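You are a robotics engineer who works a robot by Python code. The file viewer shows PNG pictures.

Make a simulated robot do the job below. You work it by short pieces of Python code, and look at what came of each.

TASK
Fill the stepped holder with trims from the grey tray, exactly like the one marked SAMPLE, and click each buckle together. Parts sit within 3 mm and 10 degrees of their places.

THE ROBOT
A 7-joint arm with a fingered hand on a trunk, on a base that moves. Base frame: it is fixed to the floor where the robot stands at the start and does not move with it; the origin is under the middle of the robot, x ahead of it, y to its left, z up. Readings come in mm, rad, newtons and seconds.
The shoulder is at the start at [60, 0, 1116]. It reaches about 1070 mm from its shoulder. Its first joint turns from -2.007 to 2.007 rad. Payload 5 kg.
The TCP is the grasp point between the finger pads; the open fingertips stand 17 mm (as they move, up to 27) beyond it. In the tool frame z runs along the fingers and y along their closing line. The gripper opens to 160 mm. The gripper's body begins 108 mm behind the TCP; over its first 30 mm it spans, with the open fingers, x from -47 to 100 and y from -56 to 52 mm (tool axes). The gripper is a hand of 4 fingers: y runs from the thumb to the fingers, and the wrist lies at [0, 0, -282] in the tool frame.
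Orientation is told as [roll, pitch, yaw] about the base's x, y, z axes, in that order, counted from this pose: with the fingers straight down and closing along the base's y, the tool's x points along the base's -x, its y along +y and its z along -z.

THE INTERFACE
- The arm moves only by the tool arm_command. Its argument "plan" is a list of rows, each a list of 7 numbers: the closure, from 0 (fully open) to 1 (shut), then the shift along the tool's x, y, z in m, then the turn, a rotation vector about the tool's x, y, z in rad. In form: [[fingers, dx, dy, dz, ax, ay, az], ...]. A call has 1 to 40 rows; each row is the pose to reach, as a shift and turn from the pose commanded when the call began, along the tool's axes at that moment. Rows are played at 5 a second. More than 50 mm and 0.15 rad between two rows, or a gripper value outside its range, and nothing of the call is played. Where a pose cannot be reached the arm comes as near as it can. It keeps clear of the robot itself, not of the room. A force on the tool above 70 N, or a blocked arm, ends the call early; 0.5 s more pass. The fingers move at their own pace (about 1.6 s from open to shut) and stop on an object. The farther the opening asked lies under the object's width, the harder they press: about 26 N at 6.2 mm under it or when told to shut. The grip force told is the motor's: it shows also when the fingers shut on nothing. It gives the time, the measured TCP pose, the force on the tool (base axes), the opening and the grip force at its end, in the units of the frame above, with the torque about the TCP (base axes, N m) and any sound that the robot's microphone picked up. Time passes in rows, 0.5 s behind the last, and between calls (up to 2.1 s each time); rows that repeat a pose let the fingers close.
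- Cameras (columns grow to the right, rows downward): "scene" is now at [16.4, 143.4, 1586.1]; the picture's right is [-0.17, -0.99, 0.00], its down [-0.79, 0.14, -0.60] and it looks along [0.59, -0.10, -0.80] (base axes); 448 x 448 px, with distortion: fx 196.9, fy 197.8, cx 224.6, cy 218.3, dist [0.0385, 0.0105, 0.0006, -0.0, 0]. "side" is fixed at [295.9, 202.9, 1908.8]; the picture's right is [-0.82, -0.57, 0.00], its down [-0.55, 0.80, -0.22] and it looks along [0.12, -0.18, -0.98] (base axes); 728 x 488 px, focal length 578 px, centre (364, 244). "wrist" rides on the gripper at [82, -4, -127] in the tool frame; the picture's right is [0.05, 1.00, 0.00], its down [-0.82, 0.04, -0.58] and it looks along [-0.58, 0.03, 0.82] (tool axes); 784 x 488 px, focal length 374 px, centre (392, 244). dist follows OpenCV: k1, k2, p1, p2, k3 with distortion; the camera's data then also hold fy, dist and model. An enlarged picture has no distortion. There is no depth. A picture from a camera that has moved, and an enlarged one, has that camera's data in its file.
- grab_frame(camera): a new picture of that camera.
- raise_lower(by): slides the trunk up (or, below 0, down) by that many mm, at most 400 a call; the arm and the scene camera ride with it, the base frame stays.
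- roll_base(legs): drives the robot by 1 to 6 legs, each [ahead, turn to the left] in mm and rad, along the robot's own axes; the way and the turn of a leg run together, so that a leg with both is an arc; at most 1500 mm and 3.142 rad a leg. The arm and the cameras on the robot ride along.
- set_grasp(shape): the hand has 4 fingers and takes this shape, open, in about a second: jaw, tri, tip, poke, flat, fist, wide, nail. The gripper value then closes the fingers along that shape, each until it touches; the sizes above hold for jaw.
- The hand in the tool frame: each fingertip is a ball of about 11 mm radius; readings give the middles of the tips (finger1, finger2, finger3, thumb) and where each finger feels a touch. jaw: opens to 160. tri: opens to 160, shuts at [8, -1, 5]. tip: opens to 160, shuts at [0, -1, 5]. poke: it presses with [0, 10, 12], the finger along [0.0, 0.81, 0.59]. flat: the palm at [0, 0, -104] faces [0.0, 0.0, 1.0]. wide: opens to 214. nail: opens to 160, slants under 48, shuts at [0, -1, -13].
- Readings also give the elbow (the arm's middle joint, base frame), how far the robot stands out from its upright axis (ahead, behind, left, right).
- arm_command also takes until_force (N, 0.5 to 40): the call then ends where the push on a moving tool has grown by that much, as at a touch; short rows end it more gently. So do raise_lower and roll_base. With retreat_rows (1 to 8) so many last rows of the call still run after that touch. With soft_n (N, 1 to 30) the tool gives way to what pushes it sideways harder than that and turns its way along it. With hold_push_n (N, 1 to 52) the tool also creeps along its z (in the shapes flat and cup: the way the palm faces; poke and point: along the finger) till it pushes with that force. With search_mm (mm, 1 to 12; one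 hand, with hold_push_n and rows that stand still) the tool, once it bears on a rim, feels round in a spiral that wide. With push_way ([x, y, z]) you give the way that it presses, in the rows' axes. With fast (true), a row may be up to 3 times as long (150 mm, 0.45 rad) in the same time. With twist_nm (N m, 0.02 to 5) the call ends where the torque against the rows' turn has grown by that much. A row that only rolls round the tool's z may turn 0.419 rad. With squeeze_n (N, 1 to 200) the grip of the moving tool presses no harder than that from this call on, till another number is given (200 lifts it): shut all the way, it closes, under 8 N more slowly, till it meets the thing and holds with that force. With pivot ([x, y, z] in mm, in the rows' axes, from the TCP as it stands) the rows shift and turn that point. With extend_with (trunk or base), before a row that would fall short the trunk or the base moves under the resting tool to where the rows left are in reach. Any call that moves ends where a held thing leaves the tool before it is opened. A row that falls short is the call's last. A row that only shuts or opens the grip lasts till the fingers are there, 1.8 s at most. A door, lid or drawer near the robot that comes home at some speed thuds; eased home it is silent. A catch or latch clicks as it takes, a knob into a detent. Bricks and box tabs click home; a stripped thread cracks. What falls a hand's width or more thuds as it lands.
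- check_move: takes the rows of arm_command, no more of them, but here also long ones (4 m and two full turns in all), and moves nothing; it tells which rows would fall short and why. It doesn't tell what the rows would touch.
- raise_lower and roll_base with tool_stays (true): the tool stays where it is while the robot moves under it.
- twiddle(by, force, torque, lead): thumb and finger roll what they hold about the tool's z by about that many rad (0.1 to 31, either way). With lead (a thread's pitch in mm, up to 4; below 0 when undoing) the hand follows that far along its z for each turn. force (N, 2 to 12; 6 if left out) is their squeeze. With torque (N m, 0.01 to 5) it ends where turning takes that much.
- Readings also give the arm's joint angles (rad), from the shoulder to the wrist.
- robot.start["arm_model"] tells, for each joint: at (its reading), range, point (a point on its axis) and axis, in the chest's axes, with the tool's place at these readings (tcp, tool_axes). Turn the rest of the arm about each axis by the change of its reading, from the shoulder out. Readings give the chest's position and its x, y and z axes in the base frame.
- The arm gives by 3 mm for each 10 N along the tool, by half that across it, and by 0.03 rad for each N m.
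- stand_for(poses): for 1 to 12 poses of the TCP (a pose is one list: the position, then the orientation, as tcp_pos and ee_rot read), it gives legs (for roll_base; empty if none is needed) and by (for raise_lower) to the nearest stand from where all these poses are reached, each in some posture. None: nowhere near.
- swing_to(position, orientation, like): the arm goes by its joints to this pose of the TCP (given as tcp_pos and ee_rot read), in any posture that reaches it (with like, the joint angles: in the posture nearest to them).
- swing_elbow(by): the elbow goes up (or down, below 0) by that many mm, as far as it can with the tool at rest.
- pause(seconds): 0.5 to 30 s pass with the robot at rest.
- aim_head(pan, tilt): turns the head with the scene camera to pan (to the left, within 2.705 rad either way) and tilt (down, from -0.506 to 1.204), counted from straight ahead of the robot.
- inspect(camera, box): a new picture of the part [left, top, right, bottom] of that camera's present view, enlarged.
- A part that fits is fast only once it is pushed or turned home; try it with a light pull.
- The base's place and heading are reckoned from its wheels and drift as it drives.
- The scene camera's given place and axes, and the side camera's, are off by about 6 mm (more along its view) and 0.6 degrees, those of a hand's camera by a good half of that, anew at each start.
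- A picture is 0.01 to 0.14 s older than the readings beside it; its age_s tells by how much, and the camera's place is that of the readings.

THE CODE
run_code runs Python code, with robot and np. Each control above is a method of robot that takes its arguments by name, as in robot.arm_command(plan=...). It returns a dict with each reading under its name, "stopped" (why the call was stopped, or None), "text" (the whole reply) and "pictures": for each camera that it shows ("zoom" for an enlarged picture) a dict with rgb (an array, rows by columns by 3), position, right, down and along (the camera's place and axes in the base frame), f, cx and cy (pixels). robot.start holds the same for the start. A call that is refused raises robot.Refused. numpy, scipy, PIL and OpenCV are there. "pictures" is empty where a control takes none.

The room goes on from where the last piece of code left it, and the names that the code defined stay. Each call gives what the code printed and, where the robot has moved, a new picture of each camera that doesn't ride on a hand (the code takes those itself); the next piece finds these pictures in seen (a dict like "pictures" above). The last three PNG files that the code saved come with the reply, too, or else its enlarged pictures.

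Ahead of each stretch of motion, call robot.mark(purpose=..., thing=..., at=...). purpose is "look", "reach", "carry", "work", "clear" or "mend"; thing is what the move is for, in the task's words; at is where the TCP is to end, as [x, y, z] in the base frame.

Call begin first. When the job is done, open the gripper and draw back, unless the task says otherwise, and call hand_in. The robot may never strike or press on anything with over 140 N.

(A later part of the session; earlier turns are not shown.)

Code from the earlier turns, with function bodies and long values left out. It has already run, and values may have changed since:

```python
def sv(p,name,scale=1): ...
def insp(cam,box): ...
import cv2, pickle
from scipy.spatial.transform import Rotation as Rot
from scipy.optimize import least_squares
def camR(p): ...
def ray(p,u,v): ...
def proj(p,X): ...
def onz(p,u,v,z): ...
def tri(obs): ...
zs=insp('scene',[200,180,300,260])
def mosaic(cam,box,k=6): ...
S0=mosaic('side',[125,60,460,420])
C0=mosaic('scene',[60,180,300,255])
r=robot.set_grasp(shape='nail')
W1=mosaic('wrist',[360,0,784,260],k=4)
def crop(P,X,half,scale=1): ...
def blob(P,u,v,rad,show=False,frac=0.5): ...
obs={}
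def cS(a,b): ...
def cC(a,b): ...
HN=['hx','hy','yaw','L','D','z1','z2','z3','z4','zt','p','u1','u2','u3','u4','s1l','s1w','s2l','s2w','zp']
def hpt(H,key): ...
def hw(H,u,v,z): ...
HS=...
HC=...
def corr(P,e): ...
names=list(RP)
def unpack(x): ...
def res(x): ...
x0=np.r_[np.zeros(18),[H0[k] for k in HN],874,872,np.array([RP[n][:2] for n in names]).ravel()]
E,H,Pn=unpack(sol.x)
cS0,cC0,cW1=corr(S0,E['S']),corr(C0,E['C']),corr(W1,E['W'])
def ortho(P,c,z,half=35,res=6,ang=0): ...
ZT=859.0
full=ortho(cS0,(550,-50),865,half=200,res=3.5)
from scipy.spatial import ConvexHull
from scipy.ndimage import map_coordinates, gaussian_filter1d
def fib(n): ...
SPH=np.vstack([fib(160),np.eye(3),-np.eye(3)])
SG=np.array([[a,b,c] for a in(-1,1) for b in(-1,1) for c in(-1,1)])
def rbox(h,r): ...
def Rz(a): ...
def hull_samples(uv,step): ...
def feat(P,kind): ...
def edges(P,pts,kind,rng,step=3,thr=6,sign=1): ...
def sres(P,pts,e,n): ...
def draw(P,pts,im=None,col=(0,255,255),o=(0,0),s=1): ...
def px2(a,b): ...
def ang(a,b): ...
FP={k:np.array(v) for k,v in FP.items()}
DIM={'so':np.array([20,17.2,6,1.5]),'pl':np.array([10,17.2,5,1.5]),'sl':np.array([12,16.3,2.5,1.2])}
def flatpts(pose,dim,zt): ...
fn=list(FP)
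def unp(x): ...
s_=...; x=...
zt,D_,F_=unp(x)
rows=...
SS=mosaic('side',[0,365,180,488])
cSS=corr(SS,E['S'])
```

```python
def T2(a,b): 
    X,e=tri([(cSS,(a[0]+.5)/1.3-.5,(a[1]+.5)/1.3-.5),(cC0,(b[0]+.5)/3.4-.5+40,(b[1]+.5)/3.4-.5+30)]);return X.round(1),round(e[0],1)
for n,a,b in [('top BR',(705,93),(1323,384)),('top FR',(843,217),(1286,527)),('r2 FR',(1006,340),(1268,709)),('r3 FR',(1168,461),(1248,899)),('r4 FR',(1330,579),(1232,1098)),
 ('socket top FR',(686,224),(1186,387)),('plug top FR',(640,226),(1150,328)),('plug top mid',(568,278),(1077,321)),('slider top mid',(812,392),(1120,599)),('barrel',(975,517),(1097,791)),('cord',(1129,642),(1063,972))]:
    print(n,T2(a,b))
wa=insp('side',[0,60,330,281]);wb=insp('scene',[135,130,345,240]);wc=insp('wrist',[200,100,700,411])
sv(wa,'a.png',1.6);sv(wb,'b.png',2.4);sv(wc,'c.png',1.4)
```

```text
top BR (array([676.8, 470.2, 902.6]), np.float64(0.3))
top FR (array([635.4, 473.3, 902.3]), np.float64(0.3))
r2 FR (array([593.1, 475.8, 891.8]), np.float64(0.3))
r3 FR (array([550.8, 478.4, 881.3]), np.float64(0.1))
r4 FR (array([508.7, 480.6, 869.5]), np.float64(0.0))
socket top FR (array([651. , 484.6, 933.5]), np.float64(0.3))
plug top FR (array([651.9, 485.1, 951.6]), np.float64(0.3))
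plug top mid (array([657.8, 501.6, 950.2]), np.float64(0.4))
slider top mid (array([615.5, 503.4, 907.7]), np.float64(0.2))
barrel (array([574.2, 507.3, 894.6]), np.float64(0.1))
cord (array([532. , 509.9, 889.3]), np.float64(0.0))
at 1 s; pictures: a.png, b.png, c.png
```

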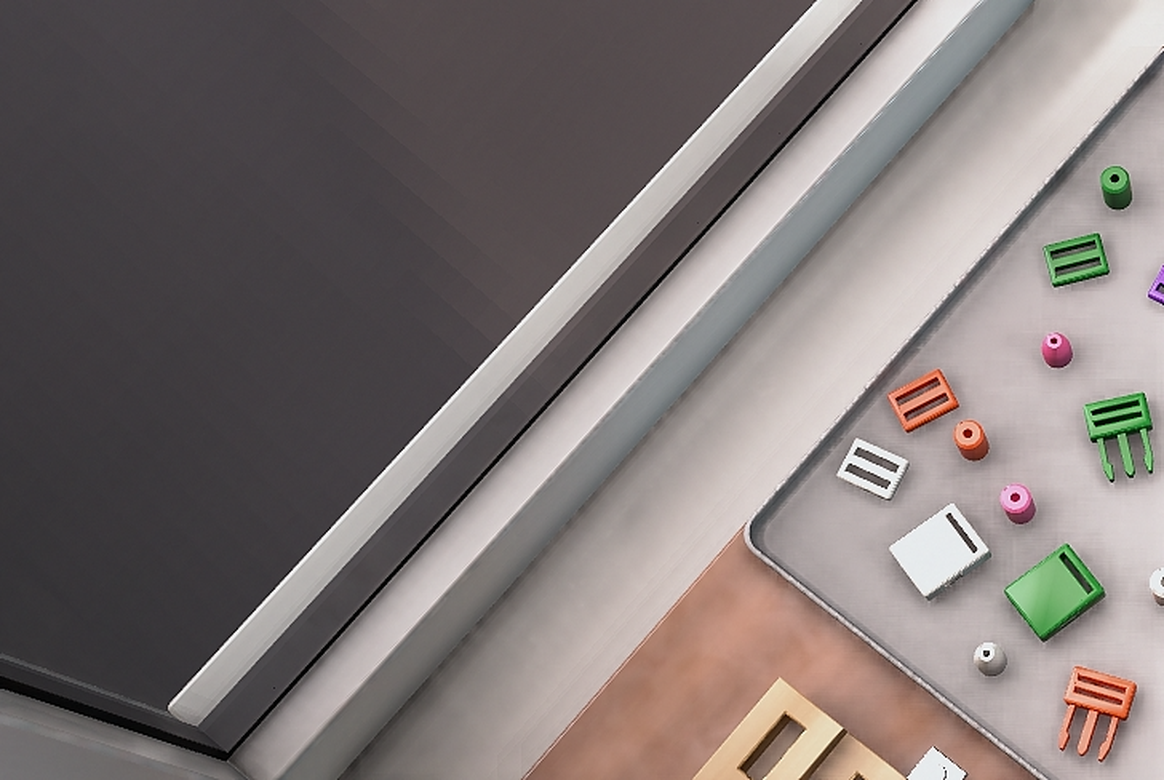

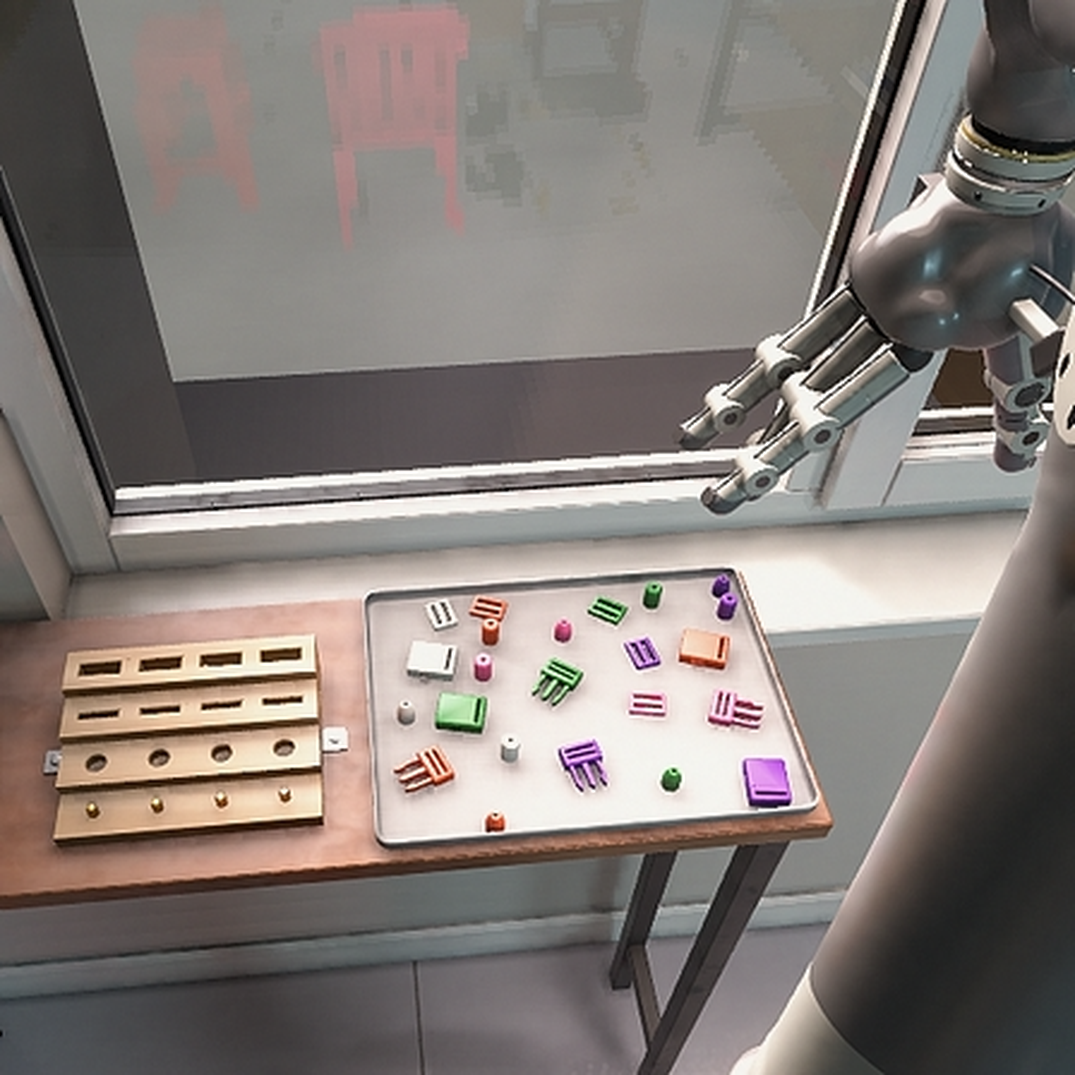

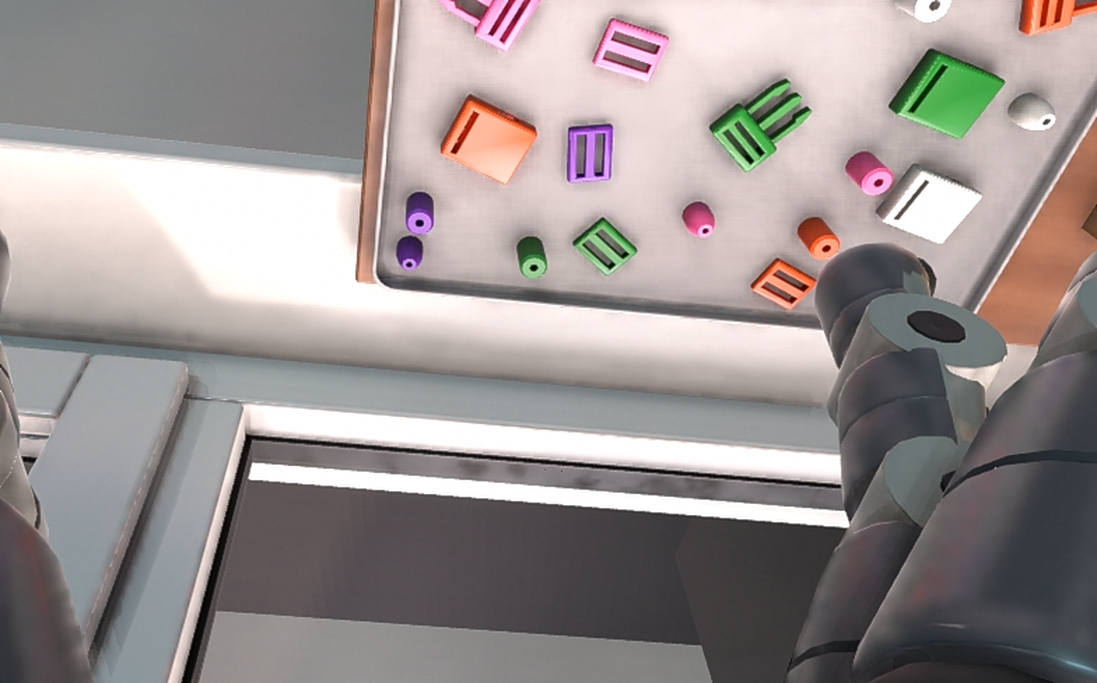

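```python
cwa,cwb,cwc=corr(wa,E['S']),corr(wb,E['C']),corr(wc,E['W'])
print('glass corner',tri([(cwa,228/1.6,757/1.6),(cwb,113/2.4,515/2.4)]))
def plane(P,a,b,s):
    n=np.cross(ray(P,a[0]/s,a[1]/s),ray(P,b[0]/s,b[1]/s));n/=np.linalg.norm(n);return n,n@P['position']
def line(p1,p2,ys=(-200,0,200)):
    return [np.linalg.solve(np.array([p1[0],p2[0],[0,1,0]]),[p1[1],p2[1],y]).round(0) for y in ys]
print('sill/frame',line(plane(cwb,(122,571),(1000,512),2.4),plane(cwc,(0,334),(820,407),1.4)))
print('frame top edge',line(plane(cwb,(112,534),(690,497),2.4),plane(cwc,(245,403),(840,454),1.4)))
print('sill front',line(plane(cwb,(770,634),(990,617),2.4),plane(cwc,(0,145),(360,179),1.4)))
print('tray back rim',line(plane(cwb,(380,591),(725,569),2.4),plane(cwc,(400,288),(810,328),1.4)))
print('table corner',tri([(cwb,739/2.4,572/2.4),(cwc,358/1.4,281/1.4)]))
print('tray front rim',line(plane(corr(zs,E['C']),(100,669),(820,612),2),plane(cW1,(800,2),(1600,87),1)))
for k in ['tcp_pos','ee_rot','joint angles','fingertips']:print(k,type(r[k]))
```

```text
glass corner (array([842.525, 365.397, 877.303]), [np.float64(0.6199437976850234), np.float64(0.6199437976851896)])
sill/frame [array([ 789., -200.,  816.]), array([799.,   0., 818.]), array([810., 200., 820.])]
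frame top edge [array([ 780., -200.,  876.]), array([788.,   0., 880.]), array([797., 200., 884.])]
sill front [array([ 642., -200.,  810.]), array([651.,   0., 814.]), array([659., 200., 817.])]
tray back rim [array([ 687., -200.,  863.]), array([697.,   0., 867.]), array([707., 200., 872.])]
table corner (array([ 687.27 , -251.75 ,  853.309]), [np.float64(0.3630921492275313), np.float64(0.3630921492275648)])
tray front rim [array([ 413., -200.,  850.]), array([420.,   0., 860.]), array([428., 200., 871.])]
tcp_pos <class 'list'>
ee_rot <class 'list'>
joint angles <class 'list'>
fingertips <class 'list'>
at 1 s; pictures: none, as the robot has not moved
```

```python
R0=np.diag([-1.,1,-1])
def e2R(e): return Rot.from_euler('xyz',e).as_matrix()@R0
def R2e(R): return Rot.from_matrix(R@R0).as_euler('xyz')
def Rx(a): return Rot.from_rotvec([a,0,0]).as_matrix()
def Ry(a): return Rot.from_rotvec([0,a,0]).as_matrix()
def rv(R): return Rot.from_matrix(R).as_rotvec()
def RV(v): return Rot.from_rotvec(v).as_matrix()
rad=np.radians;deg=np.degrees
ST={'r':r,'g':0.0}
LOG=[]
def upd(r_):
    ST['r']=r_;LOG.append({k:v for k,v in r_.items() if k!='pictures'});return r_
def cur(): return np.array(ST['r']['tcp_pos'],float),e2R(ST['r']['ee_rot'])
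def gw(w): return float(np.clip(1-w/160,0,1))
def brief(r_=None):
    r_=r_ or ST['r']
    skip=('trunk travel','robot x','stands out','chest','head pan','shape','elbow')
    print(' | '.join(l for l in r_['text'].split('\n') if not l.startswith(skip)))
def dense(wps,blend=40):
    """way through waypoints (pos,R,g) from the present pose, corners rounded; returns fine samples"""
    P=[];
    for (p0,Ra,g0),(p1,Rb,g1) in zip(wps[:-1],wps[1:]):
        v=rv(Ra.T@Rb);L=max(np.linalg.norm(p1-p0),np.linalg.norm(v)*320,abs(g1-g0)*300,1e-3);n=max(1,int(np.ceil(L/1.0)))
        for t in np.arange(n)/n: P.append((p0+(p1-p0)*t,Ra@RV(v*t),g0+(g1-g0)*t))
    P.append(wps[-1])
    pos=np.array([a[0] for a in P]);q=Rot.from_matrix(np.array([a[1] for a in P])).as_quat();g=np.array([a[2] for a in P])
    for i in range(1,len(q)):
        if q[i]@q[i-1]<0:q[i]*=-1
    A=np.c_[pos,q,g];B=A.copy();N=len(A);cs=np.vstack([np.zeros(8),np.cumsum(A,0)])
    for i in range(N):
        k=int(min(blend/2,i/2,(N-1-i)/2))
        B[i]=(cs[i+k+1]-cs[i-k])/(2*k+1)
    return B
def timed(B,vmax=44,v0=14,v1=6,acc=16):
    pos=B[:,:3];Rs=Rot.from_quat(B[:,3:7])
    d=np.maximum.reduce([np.linalg.norm(np.diff(pos,axis=0),axis=1),(Rs[:-1].inv()*Rs[1:]).magnitude()*320,np.abs(np.diff(B[:,7]))*300])+1e-9
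    s=np.r_[0,np.cumsum(d)];m=(s[:-1]+s[1:])/2
    v=np.minimum.reduce([np.full(len(m),float(vmax)),np.sqrt(v0**2+2*acc*m),np.sqrt(v1**2+2*acc*(s[-1]-m))])
    t=np.r_[0,np.cumsum(d/v)];n=max(1,int(np.ceil(t[-1]-1e-6)))
    tt=np.arange(1,n+1)*t[-1]/n
    C=np.stack([np.interp(tt,t,B[:,k]) for k in range(8)],1)
    return [(c[:3],Rot.from_quat(c[3:7]).as_matrix(),float(np.clip(c[7],0,1))) for c in C]
def torows(poses,base=None):
    p,R=base or cur()
    return [[round(g,4),*map(float,R.T@(q-p)/1000),*map(float,rv(R.T@Q))] for q,Q,g in poses]
def path(wps,blend=40,start=None,**kw):
    p,R=cur();w=[start or (p,R,ST['g'])]
    for a in wps:
        w.append((np.array(a[0],float),w[-1][1] if len(a)<2 or a[1] is None else a[1],w[-1][2] if len(a)<3 or a[2] is None else a[2]))
    return timed(dense(w,blend),**kw)
def play(poses,**kw):
    assert len(poses)<=40,len(poses)
    r_=upd(robot.arm_command(plan=torows(poses),**kw));ST['g']=poses[-1][2]
    p,R=cur();brief(r_);print('   rows',len(poses),'miss',(p-poses[-1][0]).round(2),deg(rv(R@poses[-1][1].T)).round(2),'stopped',r_['stopped'])
    return r_
def chk(poses): 
    print(robot.check_move(plan=torows(poses[:40]))['text'])
def Rtool(head,phi,roll=0):
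    """camera side and wrist lean toward heading head; lean phi from upright"""
    return Rz(head-np.pi)@Ry(-phi)@R0@Rx(roll)
print(Rtool(0,0.3))
ps=path([((545,-110,1030),Rtool(rad(120),0),gw(42))])
chk(ps)
robot.mark(purpose='reach',thing='trims in the grey tray',at=[545,-110,1030])
r=play(ps);print(r['pictures'].keys())
w2=robot.grab_frame(camera='wrist')['pictures']['wrist'];sv(w2,'a.png',1.5)
sv(insp('wrist',[262,90,522,252]),'b.png',1.5)
```

```text
[[ 0.955  0.    -0.296]
 [ 0.    -1.    -0.   ]
 [-0.296  0.    -0.955]]
every row is in reach
fingertips at the last pose, as now bent (base frame): [[637.0, -22.0, 1044.0], [623.0, -65.0, 1023.0], [667.0, -74.0, 1044.0], [464.0, -156.0, 1027.0]]
time_s: 3.4 | tcp_pos: [543.9, -110.1, 1031.3] | ee_rot: [-0.006, -0.001, -1.052] | wrist_force: [-1.7, -1.4, -1.1] | ft_torque: [0.05, 0.02, -0.02] | width: 50.4 | grip_force: 0.1 | fingertips: [[30.3, 120.8, -10.9], [-0.4, 31.7, -11.0], [-29.8, 118.8, -10.2], [0.3, -36.4, -12.4]] | joint angles: [0.354, 0.267, 0.155, 1.841, -0.391, 1.223, -1.033] | joints allow a turn about the tool's z of: [4.189, -2.094]
   rows 10 miss [-1.1 -0.1  1.3] [-0.22  0.27 -0.28] stopped None
dict_keys([])
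at 4 s; pictures: scene, side, a.png, b.png
```

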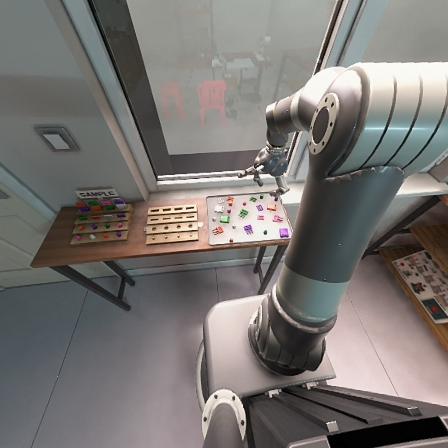

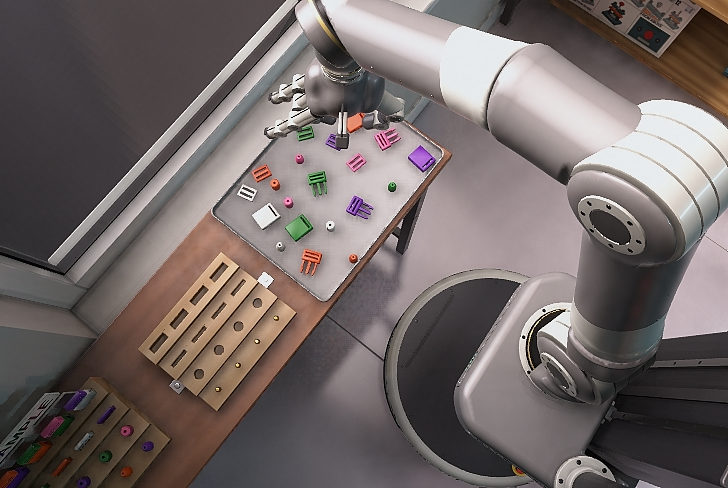

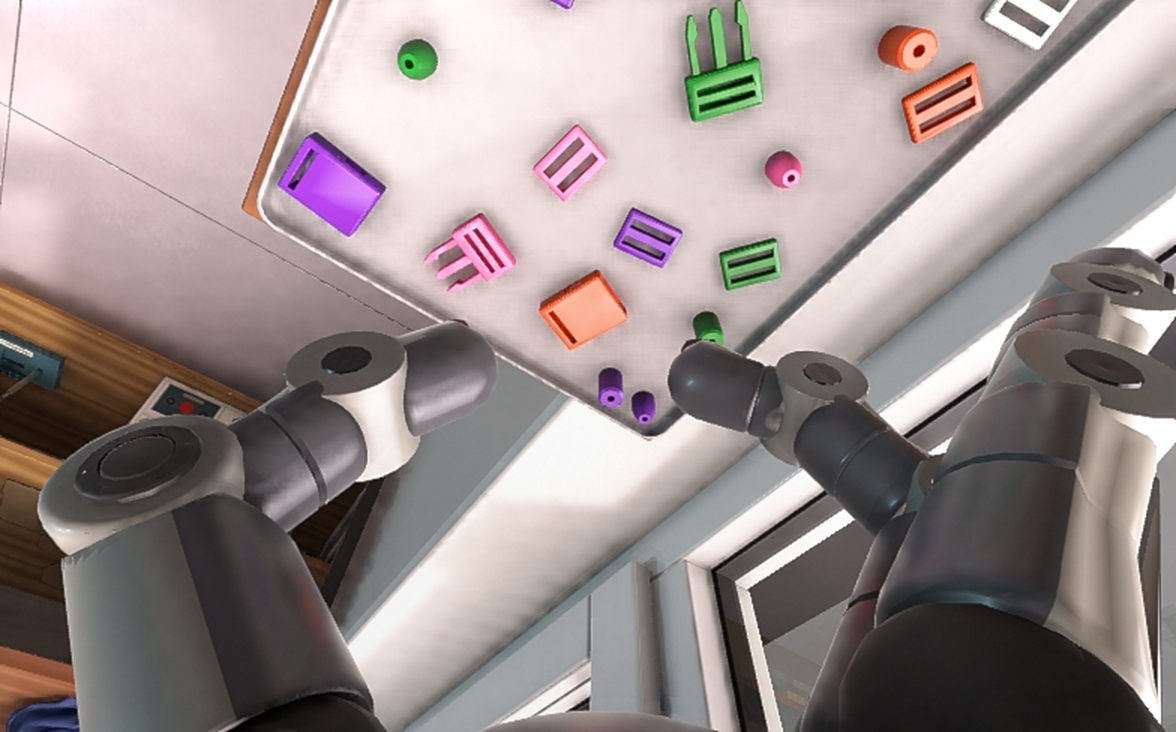

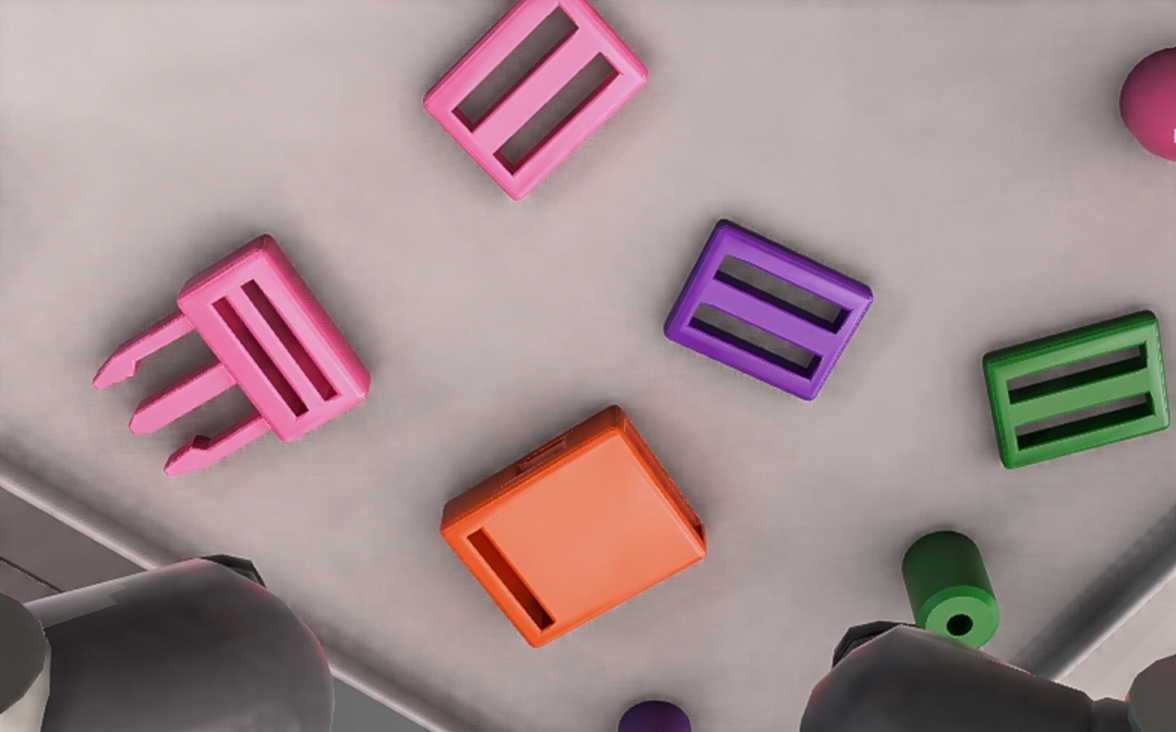

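```python
g_=robot.grab_frame(camera='wrist');print(g_.keys(),g_['text'])
hp=insp('scene',[228,135,303,210]);sv(hp,'a.png',2.4)
sv(insp('side',[255,50,415,157]),'b.png',1.5)
W2=mosaic('wrist',[150,0,740,330],k=3);sv(W2,'c.png',0.9)
```

```text
dict_keys(['stopped', 'text', 'taken', 'pictures']) taken
at 4 s; pictures: a.png, b.png, c.png
```

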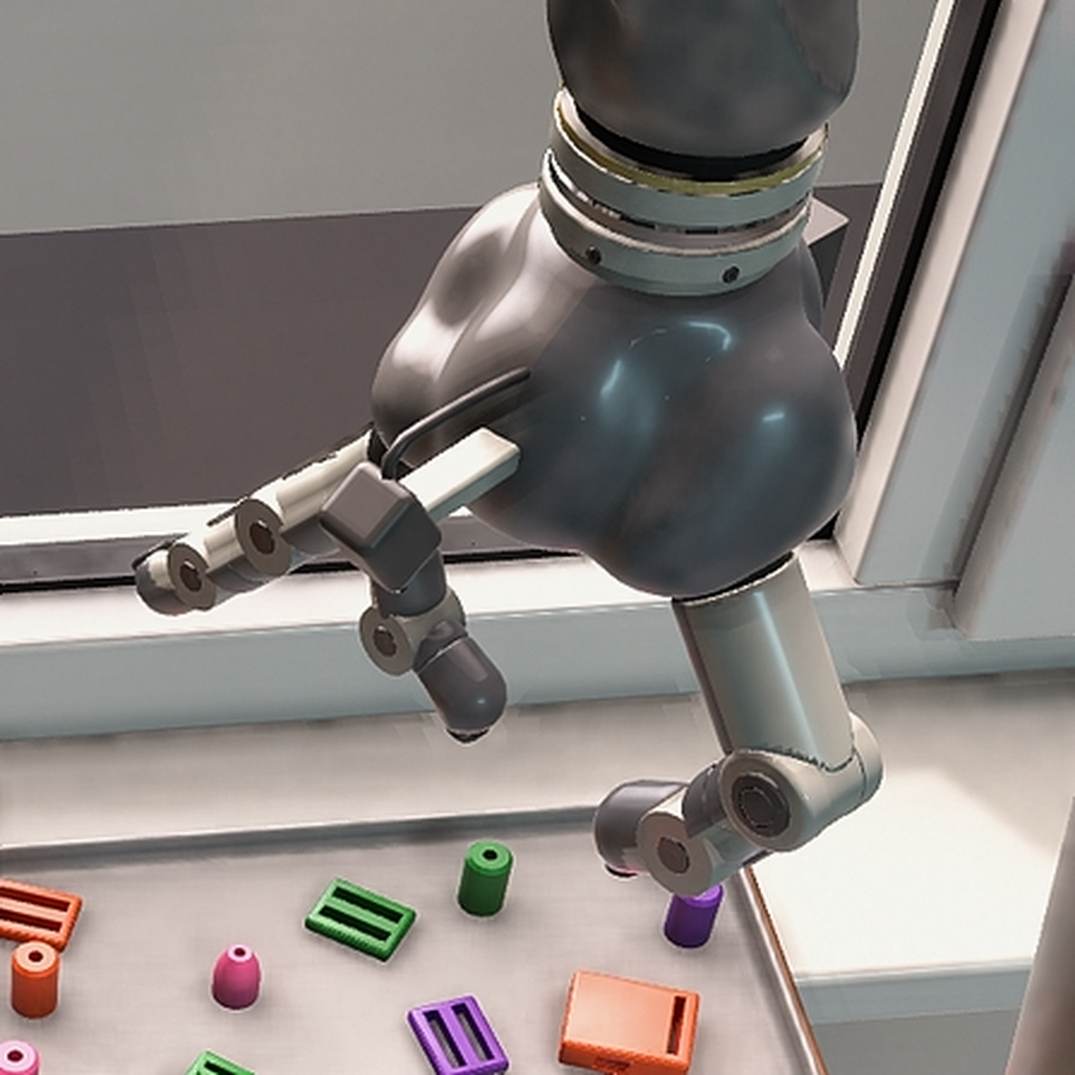

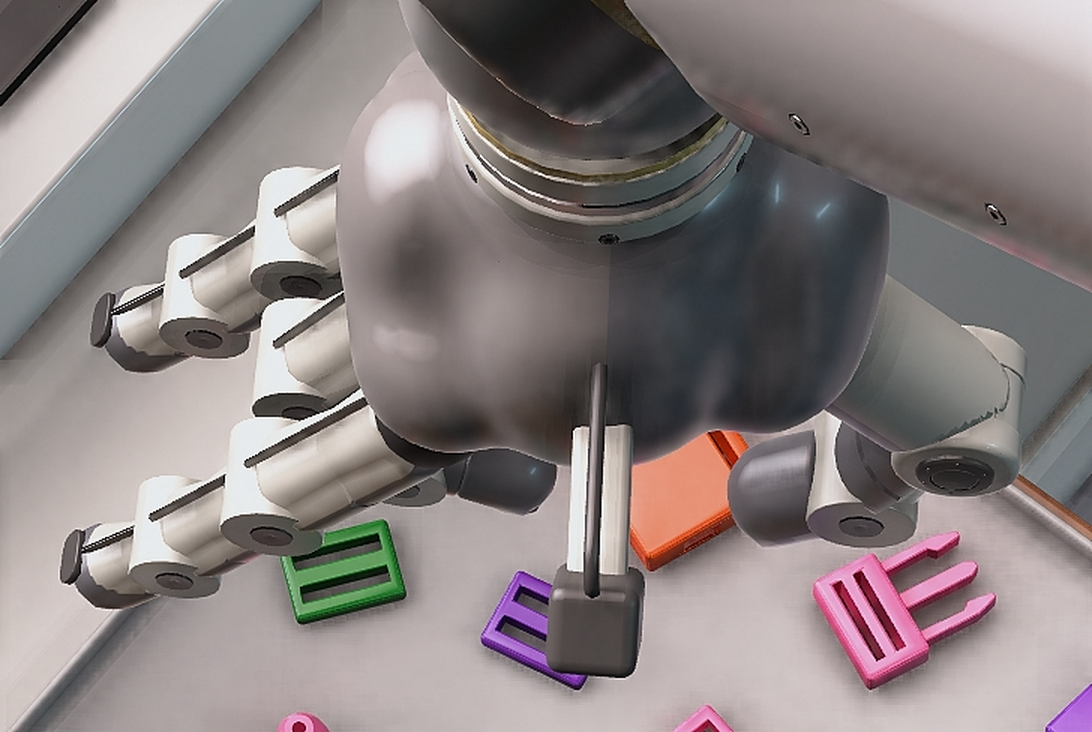

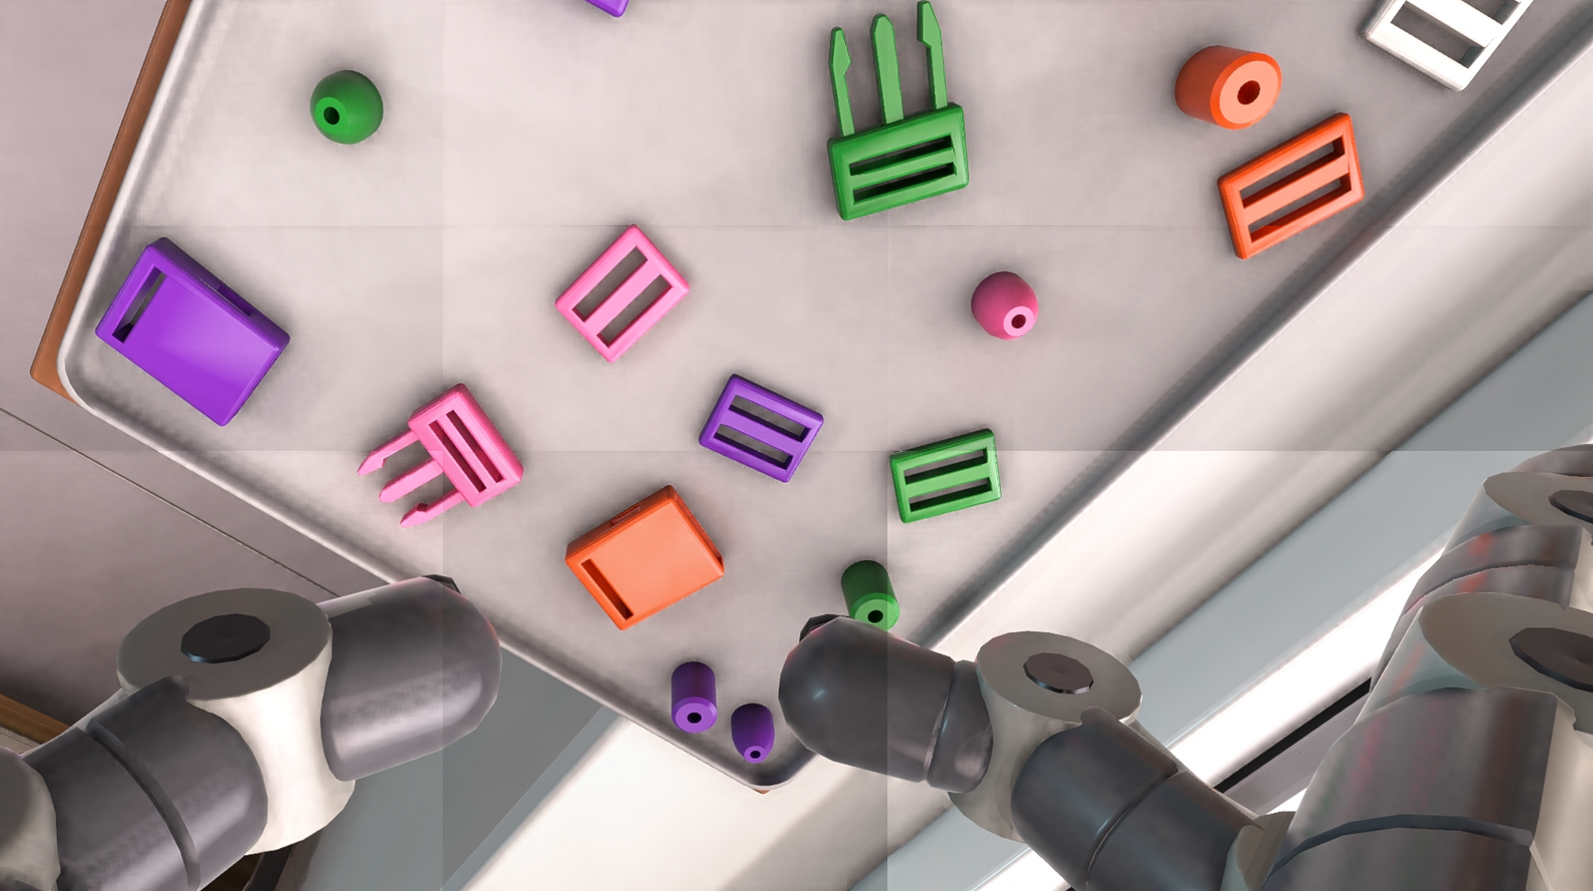

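```python
clk={'cord_green':(331,115),'bar_orange':(1248,92),'cord_pink':(1018,320),'bar_green':(875,616),'bar_purple':(694,717),'cord_purple':(755,754)}
VIEWS={'W1':W1,'W2':W2}
PO=[]  # point observations (view, key, uv, sigma px)
for n in names:
    PO+=[('S',n,obs[n]['S'],.5),('C',n,obs[n]['C'],.5),('W1',n,obs[n]['W'],.5)]
for n,(a,b) in clk.items():
    rr={'bar_orange':22,'bar_green':13,'bar_purple':13,'cord_purple':9}.get(n,13)
    uv=blob(W2,a/.9,b/.9,rr);PO.append(('W2',n,uv,.5));print(n,np.round(uv,1),proj(corr(W2,E['W']),Pn[n]))
for k,pt in HS.items():PO.append(('S',k,cS(*pt),1.))
for k,pt in HC.items():PO.append(('C',k,cC(*pt),.6))
XP=[]  # extra prior terms
def BA(verbose=True):
    global E,H,Pn,EV,SOL
    vn=list(VIEWS);nv=len(vn)
    def up(x):
        E_,H_,P_=unpack(x[:len(x0)]);return E_,H_,P_,{v:x[len(x0)+6*i:len(x0)+6*i+6] for i,v in enumerate(vn)}
    def rf(x):
        E_,H_,P_,V_=up(x);cs={'S':corr(S0,E_['S']),'C':corr(C0,E_['C'])}
        for v in vn: cs[v]=corr(corr(VIEWS[v],E_['W']),V_[v])
        r_=[(proj(cs[v],P_[k] if isinstance(k,str) else hpt(H_,k))[0]-uv)/s for v,k,uv,s in PO]
        for c,(a,b) in {'S':(4,0.006),'C':(4,0.006),'W':(2,0.0035)}.items(): r_+=[E_[c][:3]/np.array([a,a,a*1.5]),E_[c][3:]/b]
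        for v in vn: r_+=[V_[v][:3]/.3,V_[v][3:]/.001]
        for f in XP: r_.append(np.atleast_1d(f(E_,H_,P_)))
        return np.concatenate(r_)
    xi=np.r_[E['S'],E['C'],E['W'],[H[k] for k in HN],Pn['bar_pink'][2],Pn['cord_pink'][2],np.array([Pn[n][:2] for n in names]).ravel(),np.zeros(6*nv)]
    s=least_squares(rf,xi,x_scale='jac',loss='soft_l1',f_scale=2);E,H,Pn,EV=up(s.x);SOL=s
    sd=np.sqrt(np.diag(np.linalg.inv(s.jac.T@s.jac)))
    if verbose:
        print('rms',np.sqrt(np.mean(s.fun**2)).round(2),'max',np.abs(s.fun).max().round(1));print(E);print('sdW',sd[12:18],'sd holder',sd[[18,19,23]])
        print({k:round(float(v),3) for k,v in H.items()});print('bar z',Pn['bar_pink'],{v:EV[v] for v in vn})
BA()
```

```text
cord_green [368.  128.1] [[386.576 121.419]]
bar_orange [1387.   102.5] [[1405.398   94.996]]
cord_pink [1131.3  356.6] [[1147.879  349.864]]
bar_green [972.2 684.5] [[986.349 678.915]]
bar_purple [771.  797.1] [[784.275 792.305]]
cord_purple [838.9 837.8] [[851.498 833.071]]
rms 0.52 max 2.1
{'S': array([-0.143, -0.359,  5.603,  0.   , -0.   , -0.001]), 'C': array([ 1.745, -3.562, -3.07 ,  0.001, -0.003, -0.009]), 'W': array([ 0.983, -1.945, -2.359,  0.   , -0.007,  0.   ])}
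sdW [0.965 1.636 2.06  0.001 0.002 0.002] sd holder [1.437 1.901 2.861]
{'hx': 546.644, 'hy': 283.105, 'yaw': -0.061, 'L': 107.044, 'D': 41.773, 'z1': 907.403, 'z2': 896.855, 'z3': 886.311, 'z4': 874.548, 'zt': 860.892, 'p': 51.647, 'u1': 62.77, 'u2': 20.887, 'u3': -20.963, 'u4': -62.458, 's1l': 18.316, 's1w': 7.238, 's2l': 17.377, 's2w': 3.903, 'zp': 883.691}
bar z [587.759  25.782 888.084] {'W1': array([-0.011, -0.009, -0.045,  0.   , -0.001,  0.   ]), 'W2': array([ 0.033, -0.03 ,  0.022, -0.   ,  0.   , -0.   ])}
at 4 s; pictures: none, as the robot has not moved
```

```python
def refit_flat(cams,names_=None,free=True):
    global zt,D_,F_
    use=names_ or fn
    def un(x): return x[0],{k:x[1+4*i:5+4*i] for i,k in enumerate(DIM)},{n:x[13+3*i:16+3*i] for i,n in enumerate(use)}
    x=np.r_[zt,np.concatenate([D_[k] for k in DIM]),np.concatenate([F_[n] for n in use])]
    for rng in [8,5,3]:
        z_,d_,f_=un(x);ED=[]
        for n in use:
            for P,k in cams:
                pts=flatpts(f_[n],d_[n[:2]],z_)
                if ((pts-P['position'])@P['along']).min()<20: continue
                e,nn=edges(P,pts,'rgb' if 'white' in n else 'sat',max(2,rng*k),step=5*k)
                if len(e):ED.append((n,P,e,nn))
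        def rf(x):
            z_,d_,f_=un(x);pts={n:flatpts(f_[n],d_[n[:2]],z_) for n in use}
            return np.concatenate([sres(P,pts[n],e,nn)*(0.5 if 'white' in n else 1) for n,P,e,nn in ED])
        s_=least_squares(rf,x,loss='cauchy',f_scale=0.7,x_scale='jac',max_nfev=12);x=s_.x
    zt,D_,f_=un(x);F_.update(f_);print('tray z',zt,D_,np.median(np.abs(s_.fun)))
def WV(v): return corr(corr(VIEWS[v],E['W']),EV[v])
def reinit_flat(Sold,Snew,dz):
    global zt
    for n in fn:
        u,v=proj(Sold,[*F_[n][:2],zt+4])[0];F_[n]=np.r_[onz(Snew,u,v,zt+4+dz)[:2],F_[n][2]]
    zt+=dz
new=corr(S0,E['S']);reinit_flat(cS0,new,Pn['bar_pink'][2]-23.6-zt);cS0=new
refit_flat([(cS0,1),(WV('W1'),1),(WV('W2'),1)])
for n in fn:print(n,F_[n][:2],deg(F_[n][2]).round(1))
def av(h): return np.array([np.cos(h),np.sin(h),0])
def slot(row,col): return hw(H,H['u%d'%row],(1.5-col)*H['p'],H['z%d'%row])
def Rplace(theta,roll=0): return Rtool(H['yaw'],-theta,roll)
print(Rplace(rad(65)))
for n,col in [('so_white',3),('so_green',2),('so_orange',1),('so_purple',0),('pl_orange',0),('pl_green',1),('pl_purple',3),('pl_pink',2)]:
    h=F_[n][2];p=np.r_[F_[n][:2],zt+15]+av(h)*15;Rp=Rtool(h,rad(25));q=slot(1,col)+[0,0,45]
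    ps=[(p+[0,0,100],Rp,.7),(p,Rp,.7),(p+[0,0,100],Rp,.7),(q+[-20,0,50],Rplace(rad(65)),.7),(q,Rplace(rad(65)),.7)]
    print(n,end=': ');print(robot.check_move(plan=torows(ps))['text'].split('fingertips at')[0].strip())
```

```text
tray z 864.4989327521811 {'so': array([20.762, 16.768,  5.902,  1.982]), 'pl': array([ 9.906, 16.87 ,  4.965,  2.178]), 'sl': array([11.912, 15.96 ,  2.728,  2.088])} 0.4652736186981201
so_white [607.655  69.021] 71.7
so_green [545.17   52.791] 73.2
so_orange [ 581.965 -180.304] 69.0
so_purple [ 433.266 -188.105] -10.7
pl_orange [494.356  82.812] -73.9
pl_green [574.322 -44.36 ] -42.3
pl_purple [485.16  -40.681] 6.8
pl_pink [ 514.981 -176.744] 66.6
sl_white [665.395  52.636] 101.1
sl_orange [666.559   6.619] -29.1
sl_green [ 646.325 -105.421] -41.1
sl_purple [ 588.227 -124.083] 96.9
sl_pink [ 531.693 -112.826] -16.2
[[ 0.422 -0.061  0.905]
 [-0.026 -0.998 -0.055]
 [ 0.906  0.    -0.423]]
so_white: every row is in reach
so_green: every row is in reach
so_orange: every row is in reach
so_purple: would fall short: row 4, 5 (row 4: joint 5, 7 at its end (1 is at the shoulder); short by 22.0 mm and 0.07 rad; another posture of the arm reaches the last pose; with extend_with the robot looks for a place from which the rows are in reach)
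pl_orange: would fall short: row 1, 2, 3, 4, 5 (row 1: joint 7 at its end (1 is at the shoulder); short by 3.0 mm and 0.052 rad; another posture of the arm reaches the last pose; with extend_with the robot looks for a place from which the rows are in reach)
pl_green: every row is in reach
pl_purple: every row is in reach
pl_pink: every row is in reach
at 4 s; pictures: scene, side
```

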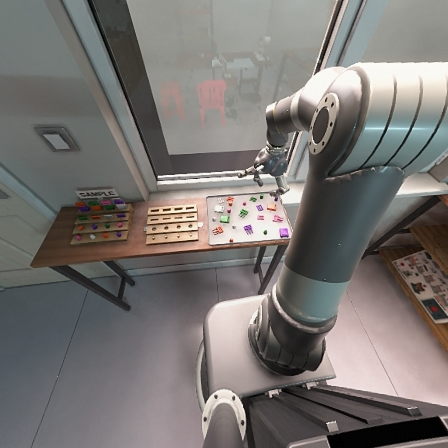

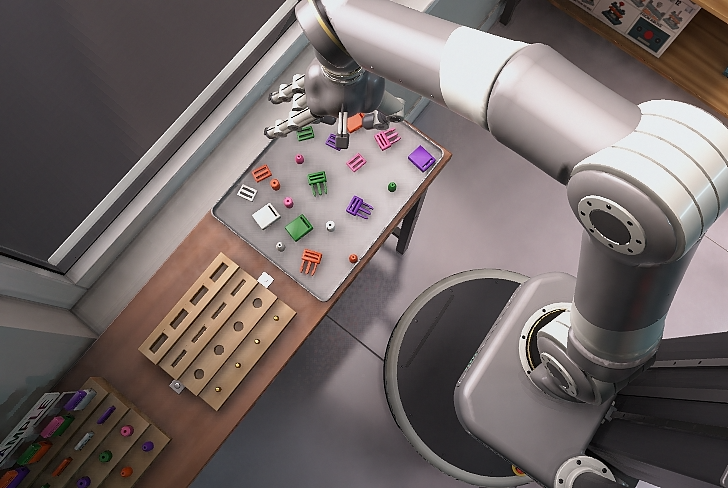

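```python
n='so_white';h=F_[n][2];phi=rad(25);Rp=Rtool(h,phi)
PIN=np.array([0,-1,5.])   # middle of the two tips in the tool frame
pb=np.r_[F_[n][:2],zt+12.5]+av(h)*18
tgt=pb-Rp@PIN
robot.mark(purpose='reach',thing='white buckle socket',at=list(map(float,tgt)))
r=upd(robot.set_grasp(shape='tip'));ST['g']=0.;brief()
ps=path([(tgt+[0,0,110]+av(h)*10,Rp,gw(44)),(tgt+[0,0,55],Rp,gw(44))],blend=60)
chk(ps);r=play(ps+[ps[-1]])
w3=robot.grab_frame(camera='wrist')['pictures']['wrist'];sv(w3,'a.png',1.5)
sv(insp('scene',[185,140,275,230]),'b.png',2.4)
```

```text
time_s: 4.4 | tcp_pos: [543.9, -110.1, 1031.5] | ee_rot: [-0.004, -0.002, -1.05] | wrist_force: [-0.3, 0.5, 0.9] | ft_torque: [0.02, -0.01, 0.0] | width: 158.9 | grip_force: 0.0 | fingertips: [[29.8, 116.5, -7.1], [0.5, 87.5, 6.6], [-30.6, 115.9, -7.3], [0.2, -87.8, 6.0]] | joint angles: [0.356, 0.265, 0.155, 1.843, -0.391, 1.223, -1.037]
every row is in reach
fingertips at the last pose, as now bent (base frame): [[735.0, 81.0, 930.0], [697.0, 59.0, 930.0], [718.0, 29.0, 955.0], [531.0, 113.0, 931.0]]
time_s: 7.1 | tcp_pos: [614.8, 87.6, 936.3] | ee_rot: [0.004, -0.436, -1.889] | wrist_force: [0.0, -0.1, -0.8] | ft_torque: [0.0, 0.02, 0.0] | width: 44.8 | grip_force: 0.1 | fingertips: [[30.1, 125.1, -15.0], [0.5, 30.0, 5.7], [-29.9, 124.4, -14.6], [0.6, -38.1, 4.3]] | joint angles: [-0.302, 0.698, 0.038, 1.487, -0.822, 1.485, 0.4] | joints allow a turn about the tool's z of: [4.363, -3.491]
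   rows 11 miss [-0.1  -0.21 -0.23] [-0.05 -0.2   0.12] stopped None
at 7 s; pictures: scene, side, a.png, b.png
```

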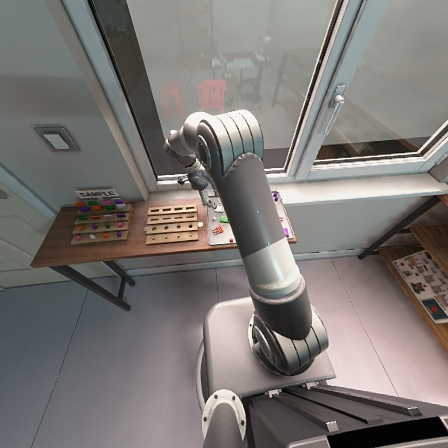

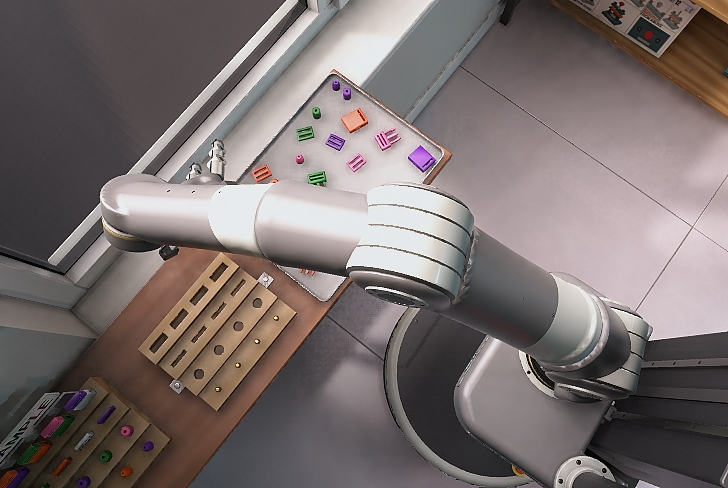

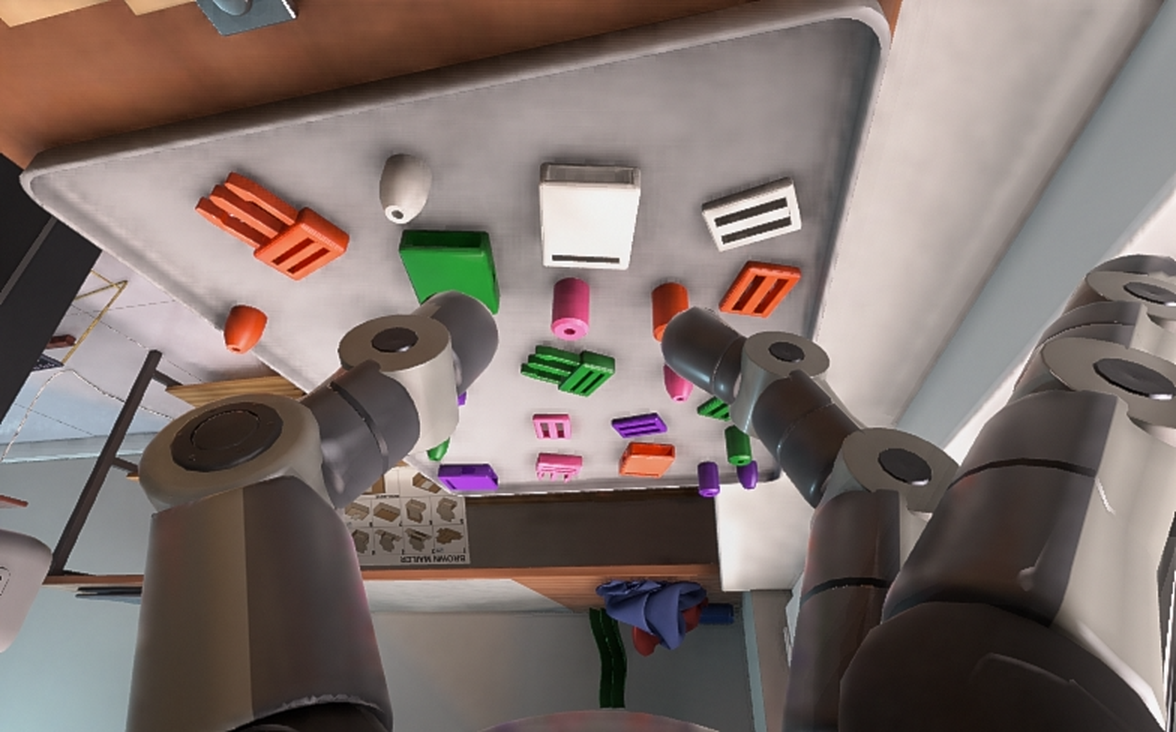

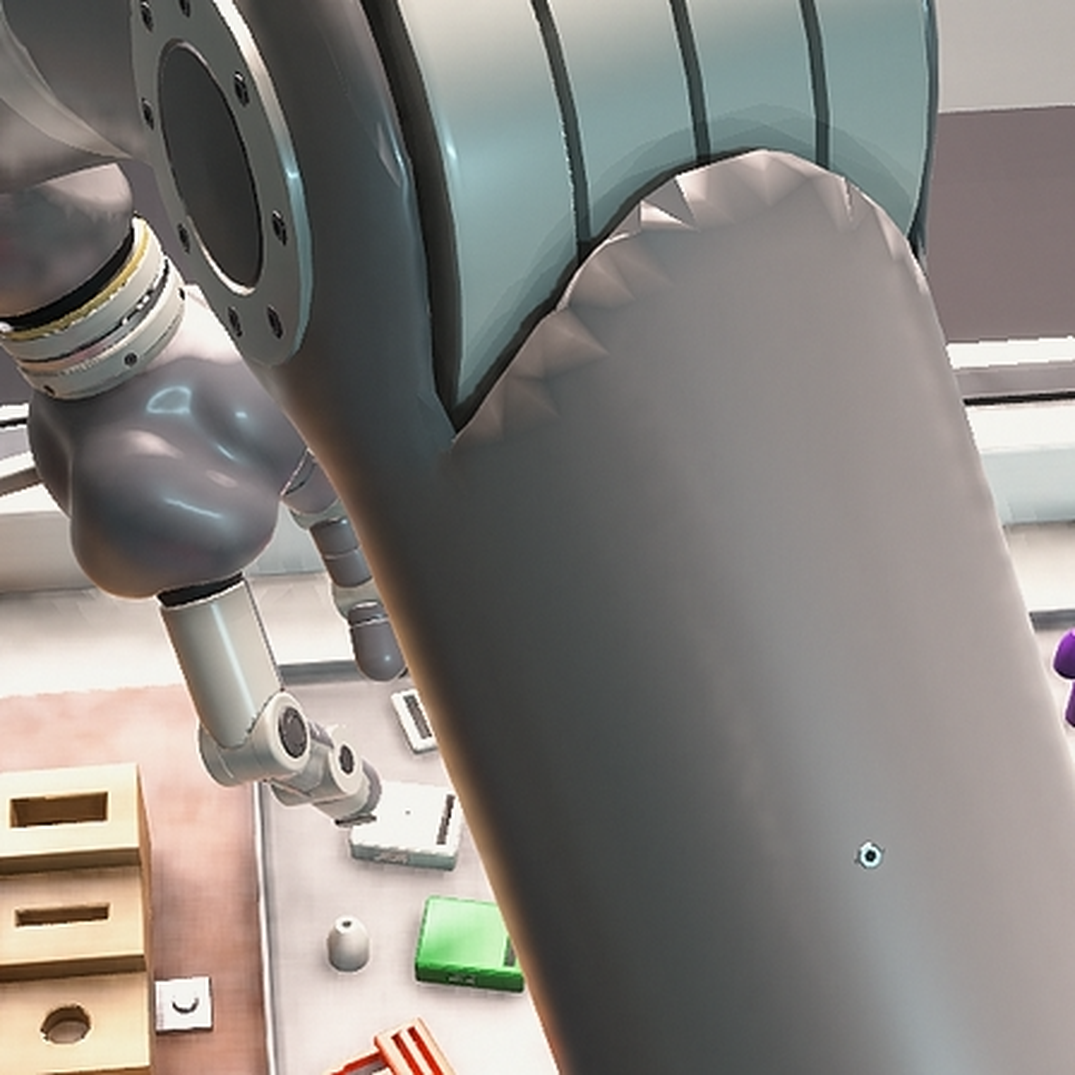

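```python
W3=mosaic('wrist',[90,70,620,360],k=3);VIEWS['W3']=W3;POSE={'W3':cur()}
im=W3['rgb'].copy();c3=corr(W3,E['W'])
for n in names:
    u,v=proj(c3,Pn[n])[0];cv2.circle(im,(int(u),int(v)),2,(0,255,255),-1);print(n,round(u),round(v))
for n in fn: draw(c3,flatpts(F_[n],D_[n[:2]],zt),im)
p,R=cur()
for t,rr in zip(r['fingertips'],[11,11,11,13]): draw(c3,p+R@np.array(t)+SPH*rr,im,(255,255,0))
sv(im,'a.png')
print((W3['position']-p)@R, camR(W3)@R)
```

```text
cord_purple 1228 768
bar_purple 1149 780
bar_green 1210 716
cord_pink 1090 591
bar_orange 1075 466
bar_pink 870 456
bar_white 513 523
cord_white 525 222
cord_orange 200 491
cord_green 599 710
[  81.328   -5.047 -127.272] [[ 0.053  0.999 -0.001]
 [-0.815  0.043 -0.578]
 [-0.577  0.032  0.816]]
at 7 s; pictures: a.png
```

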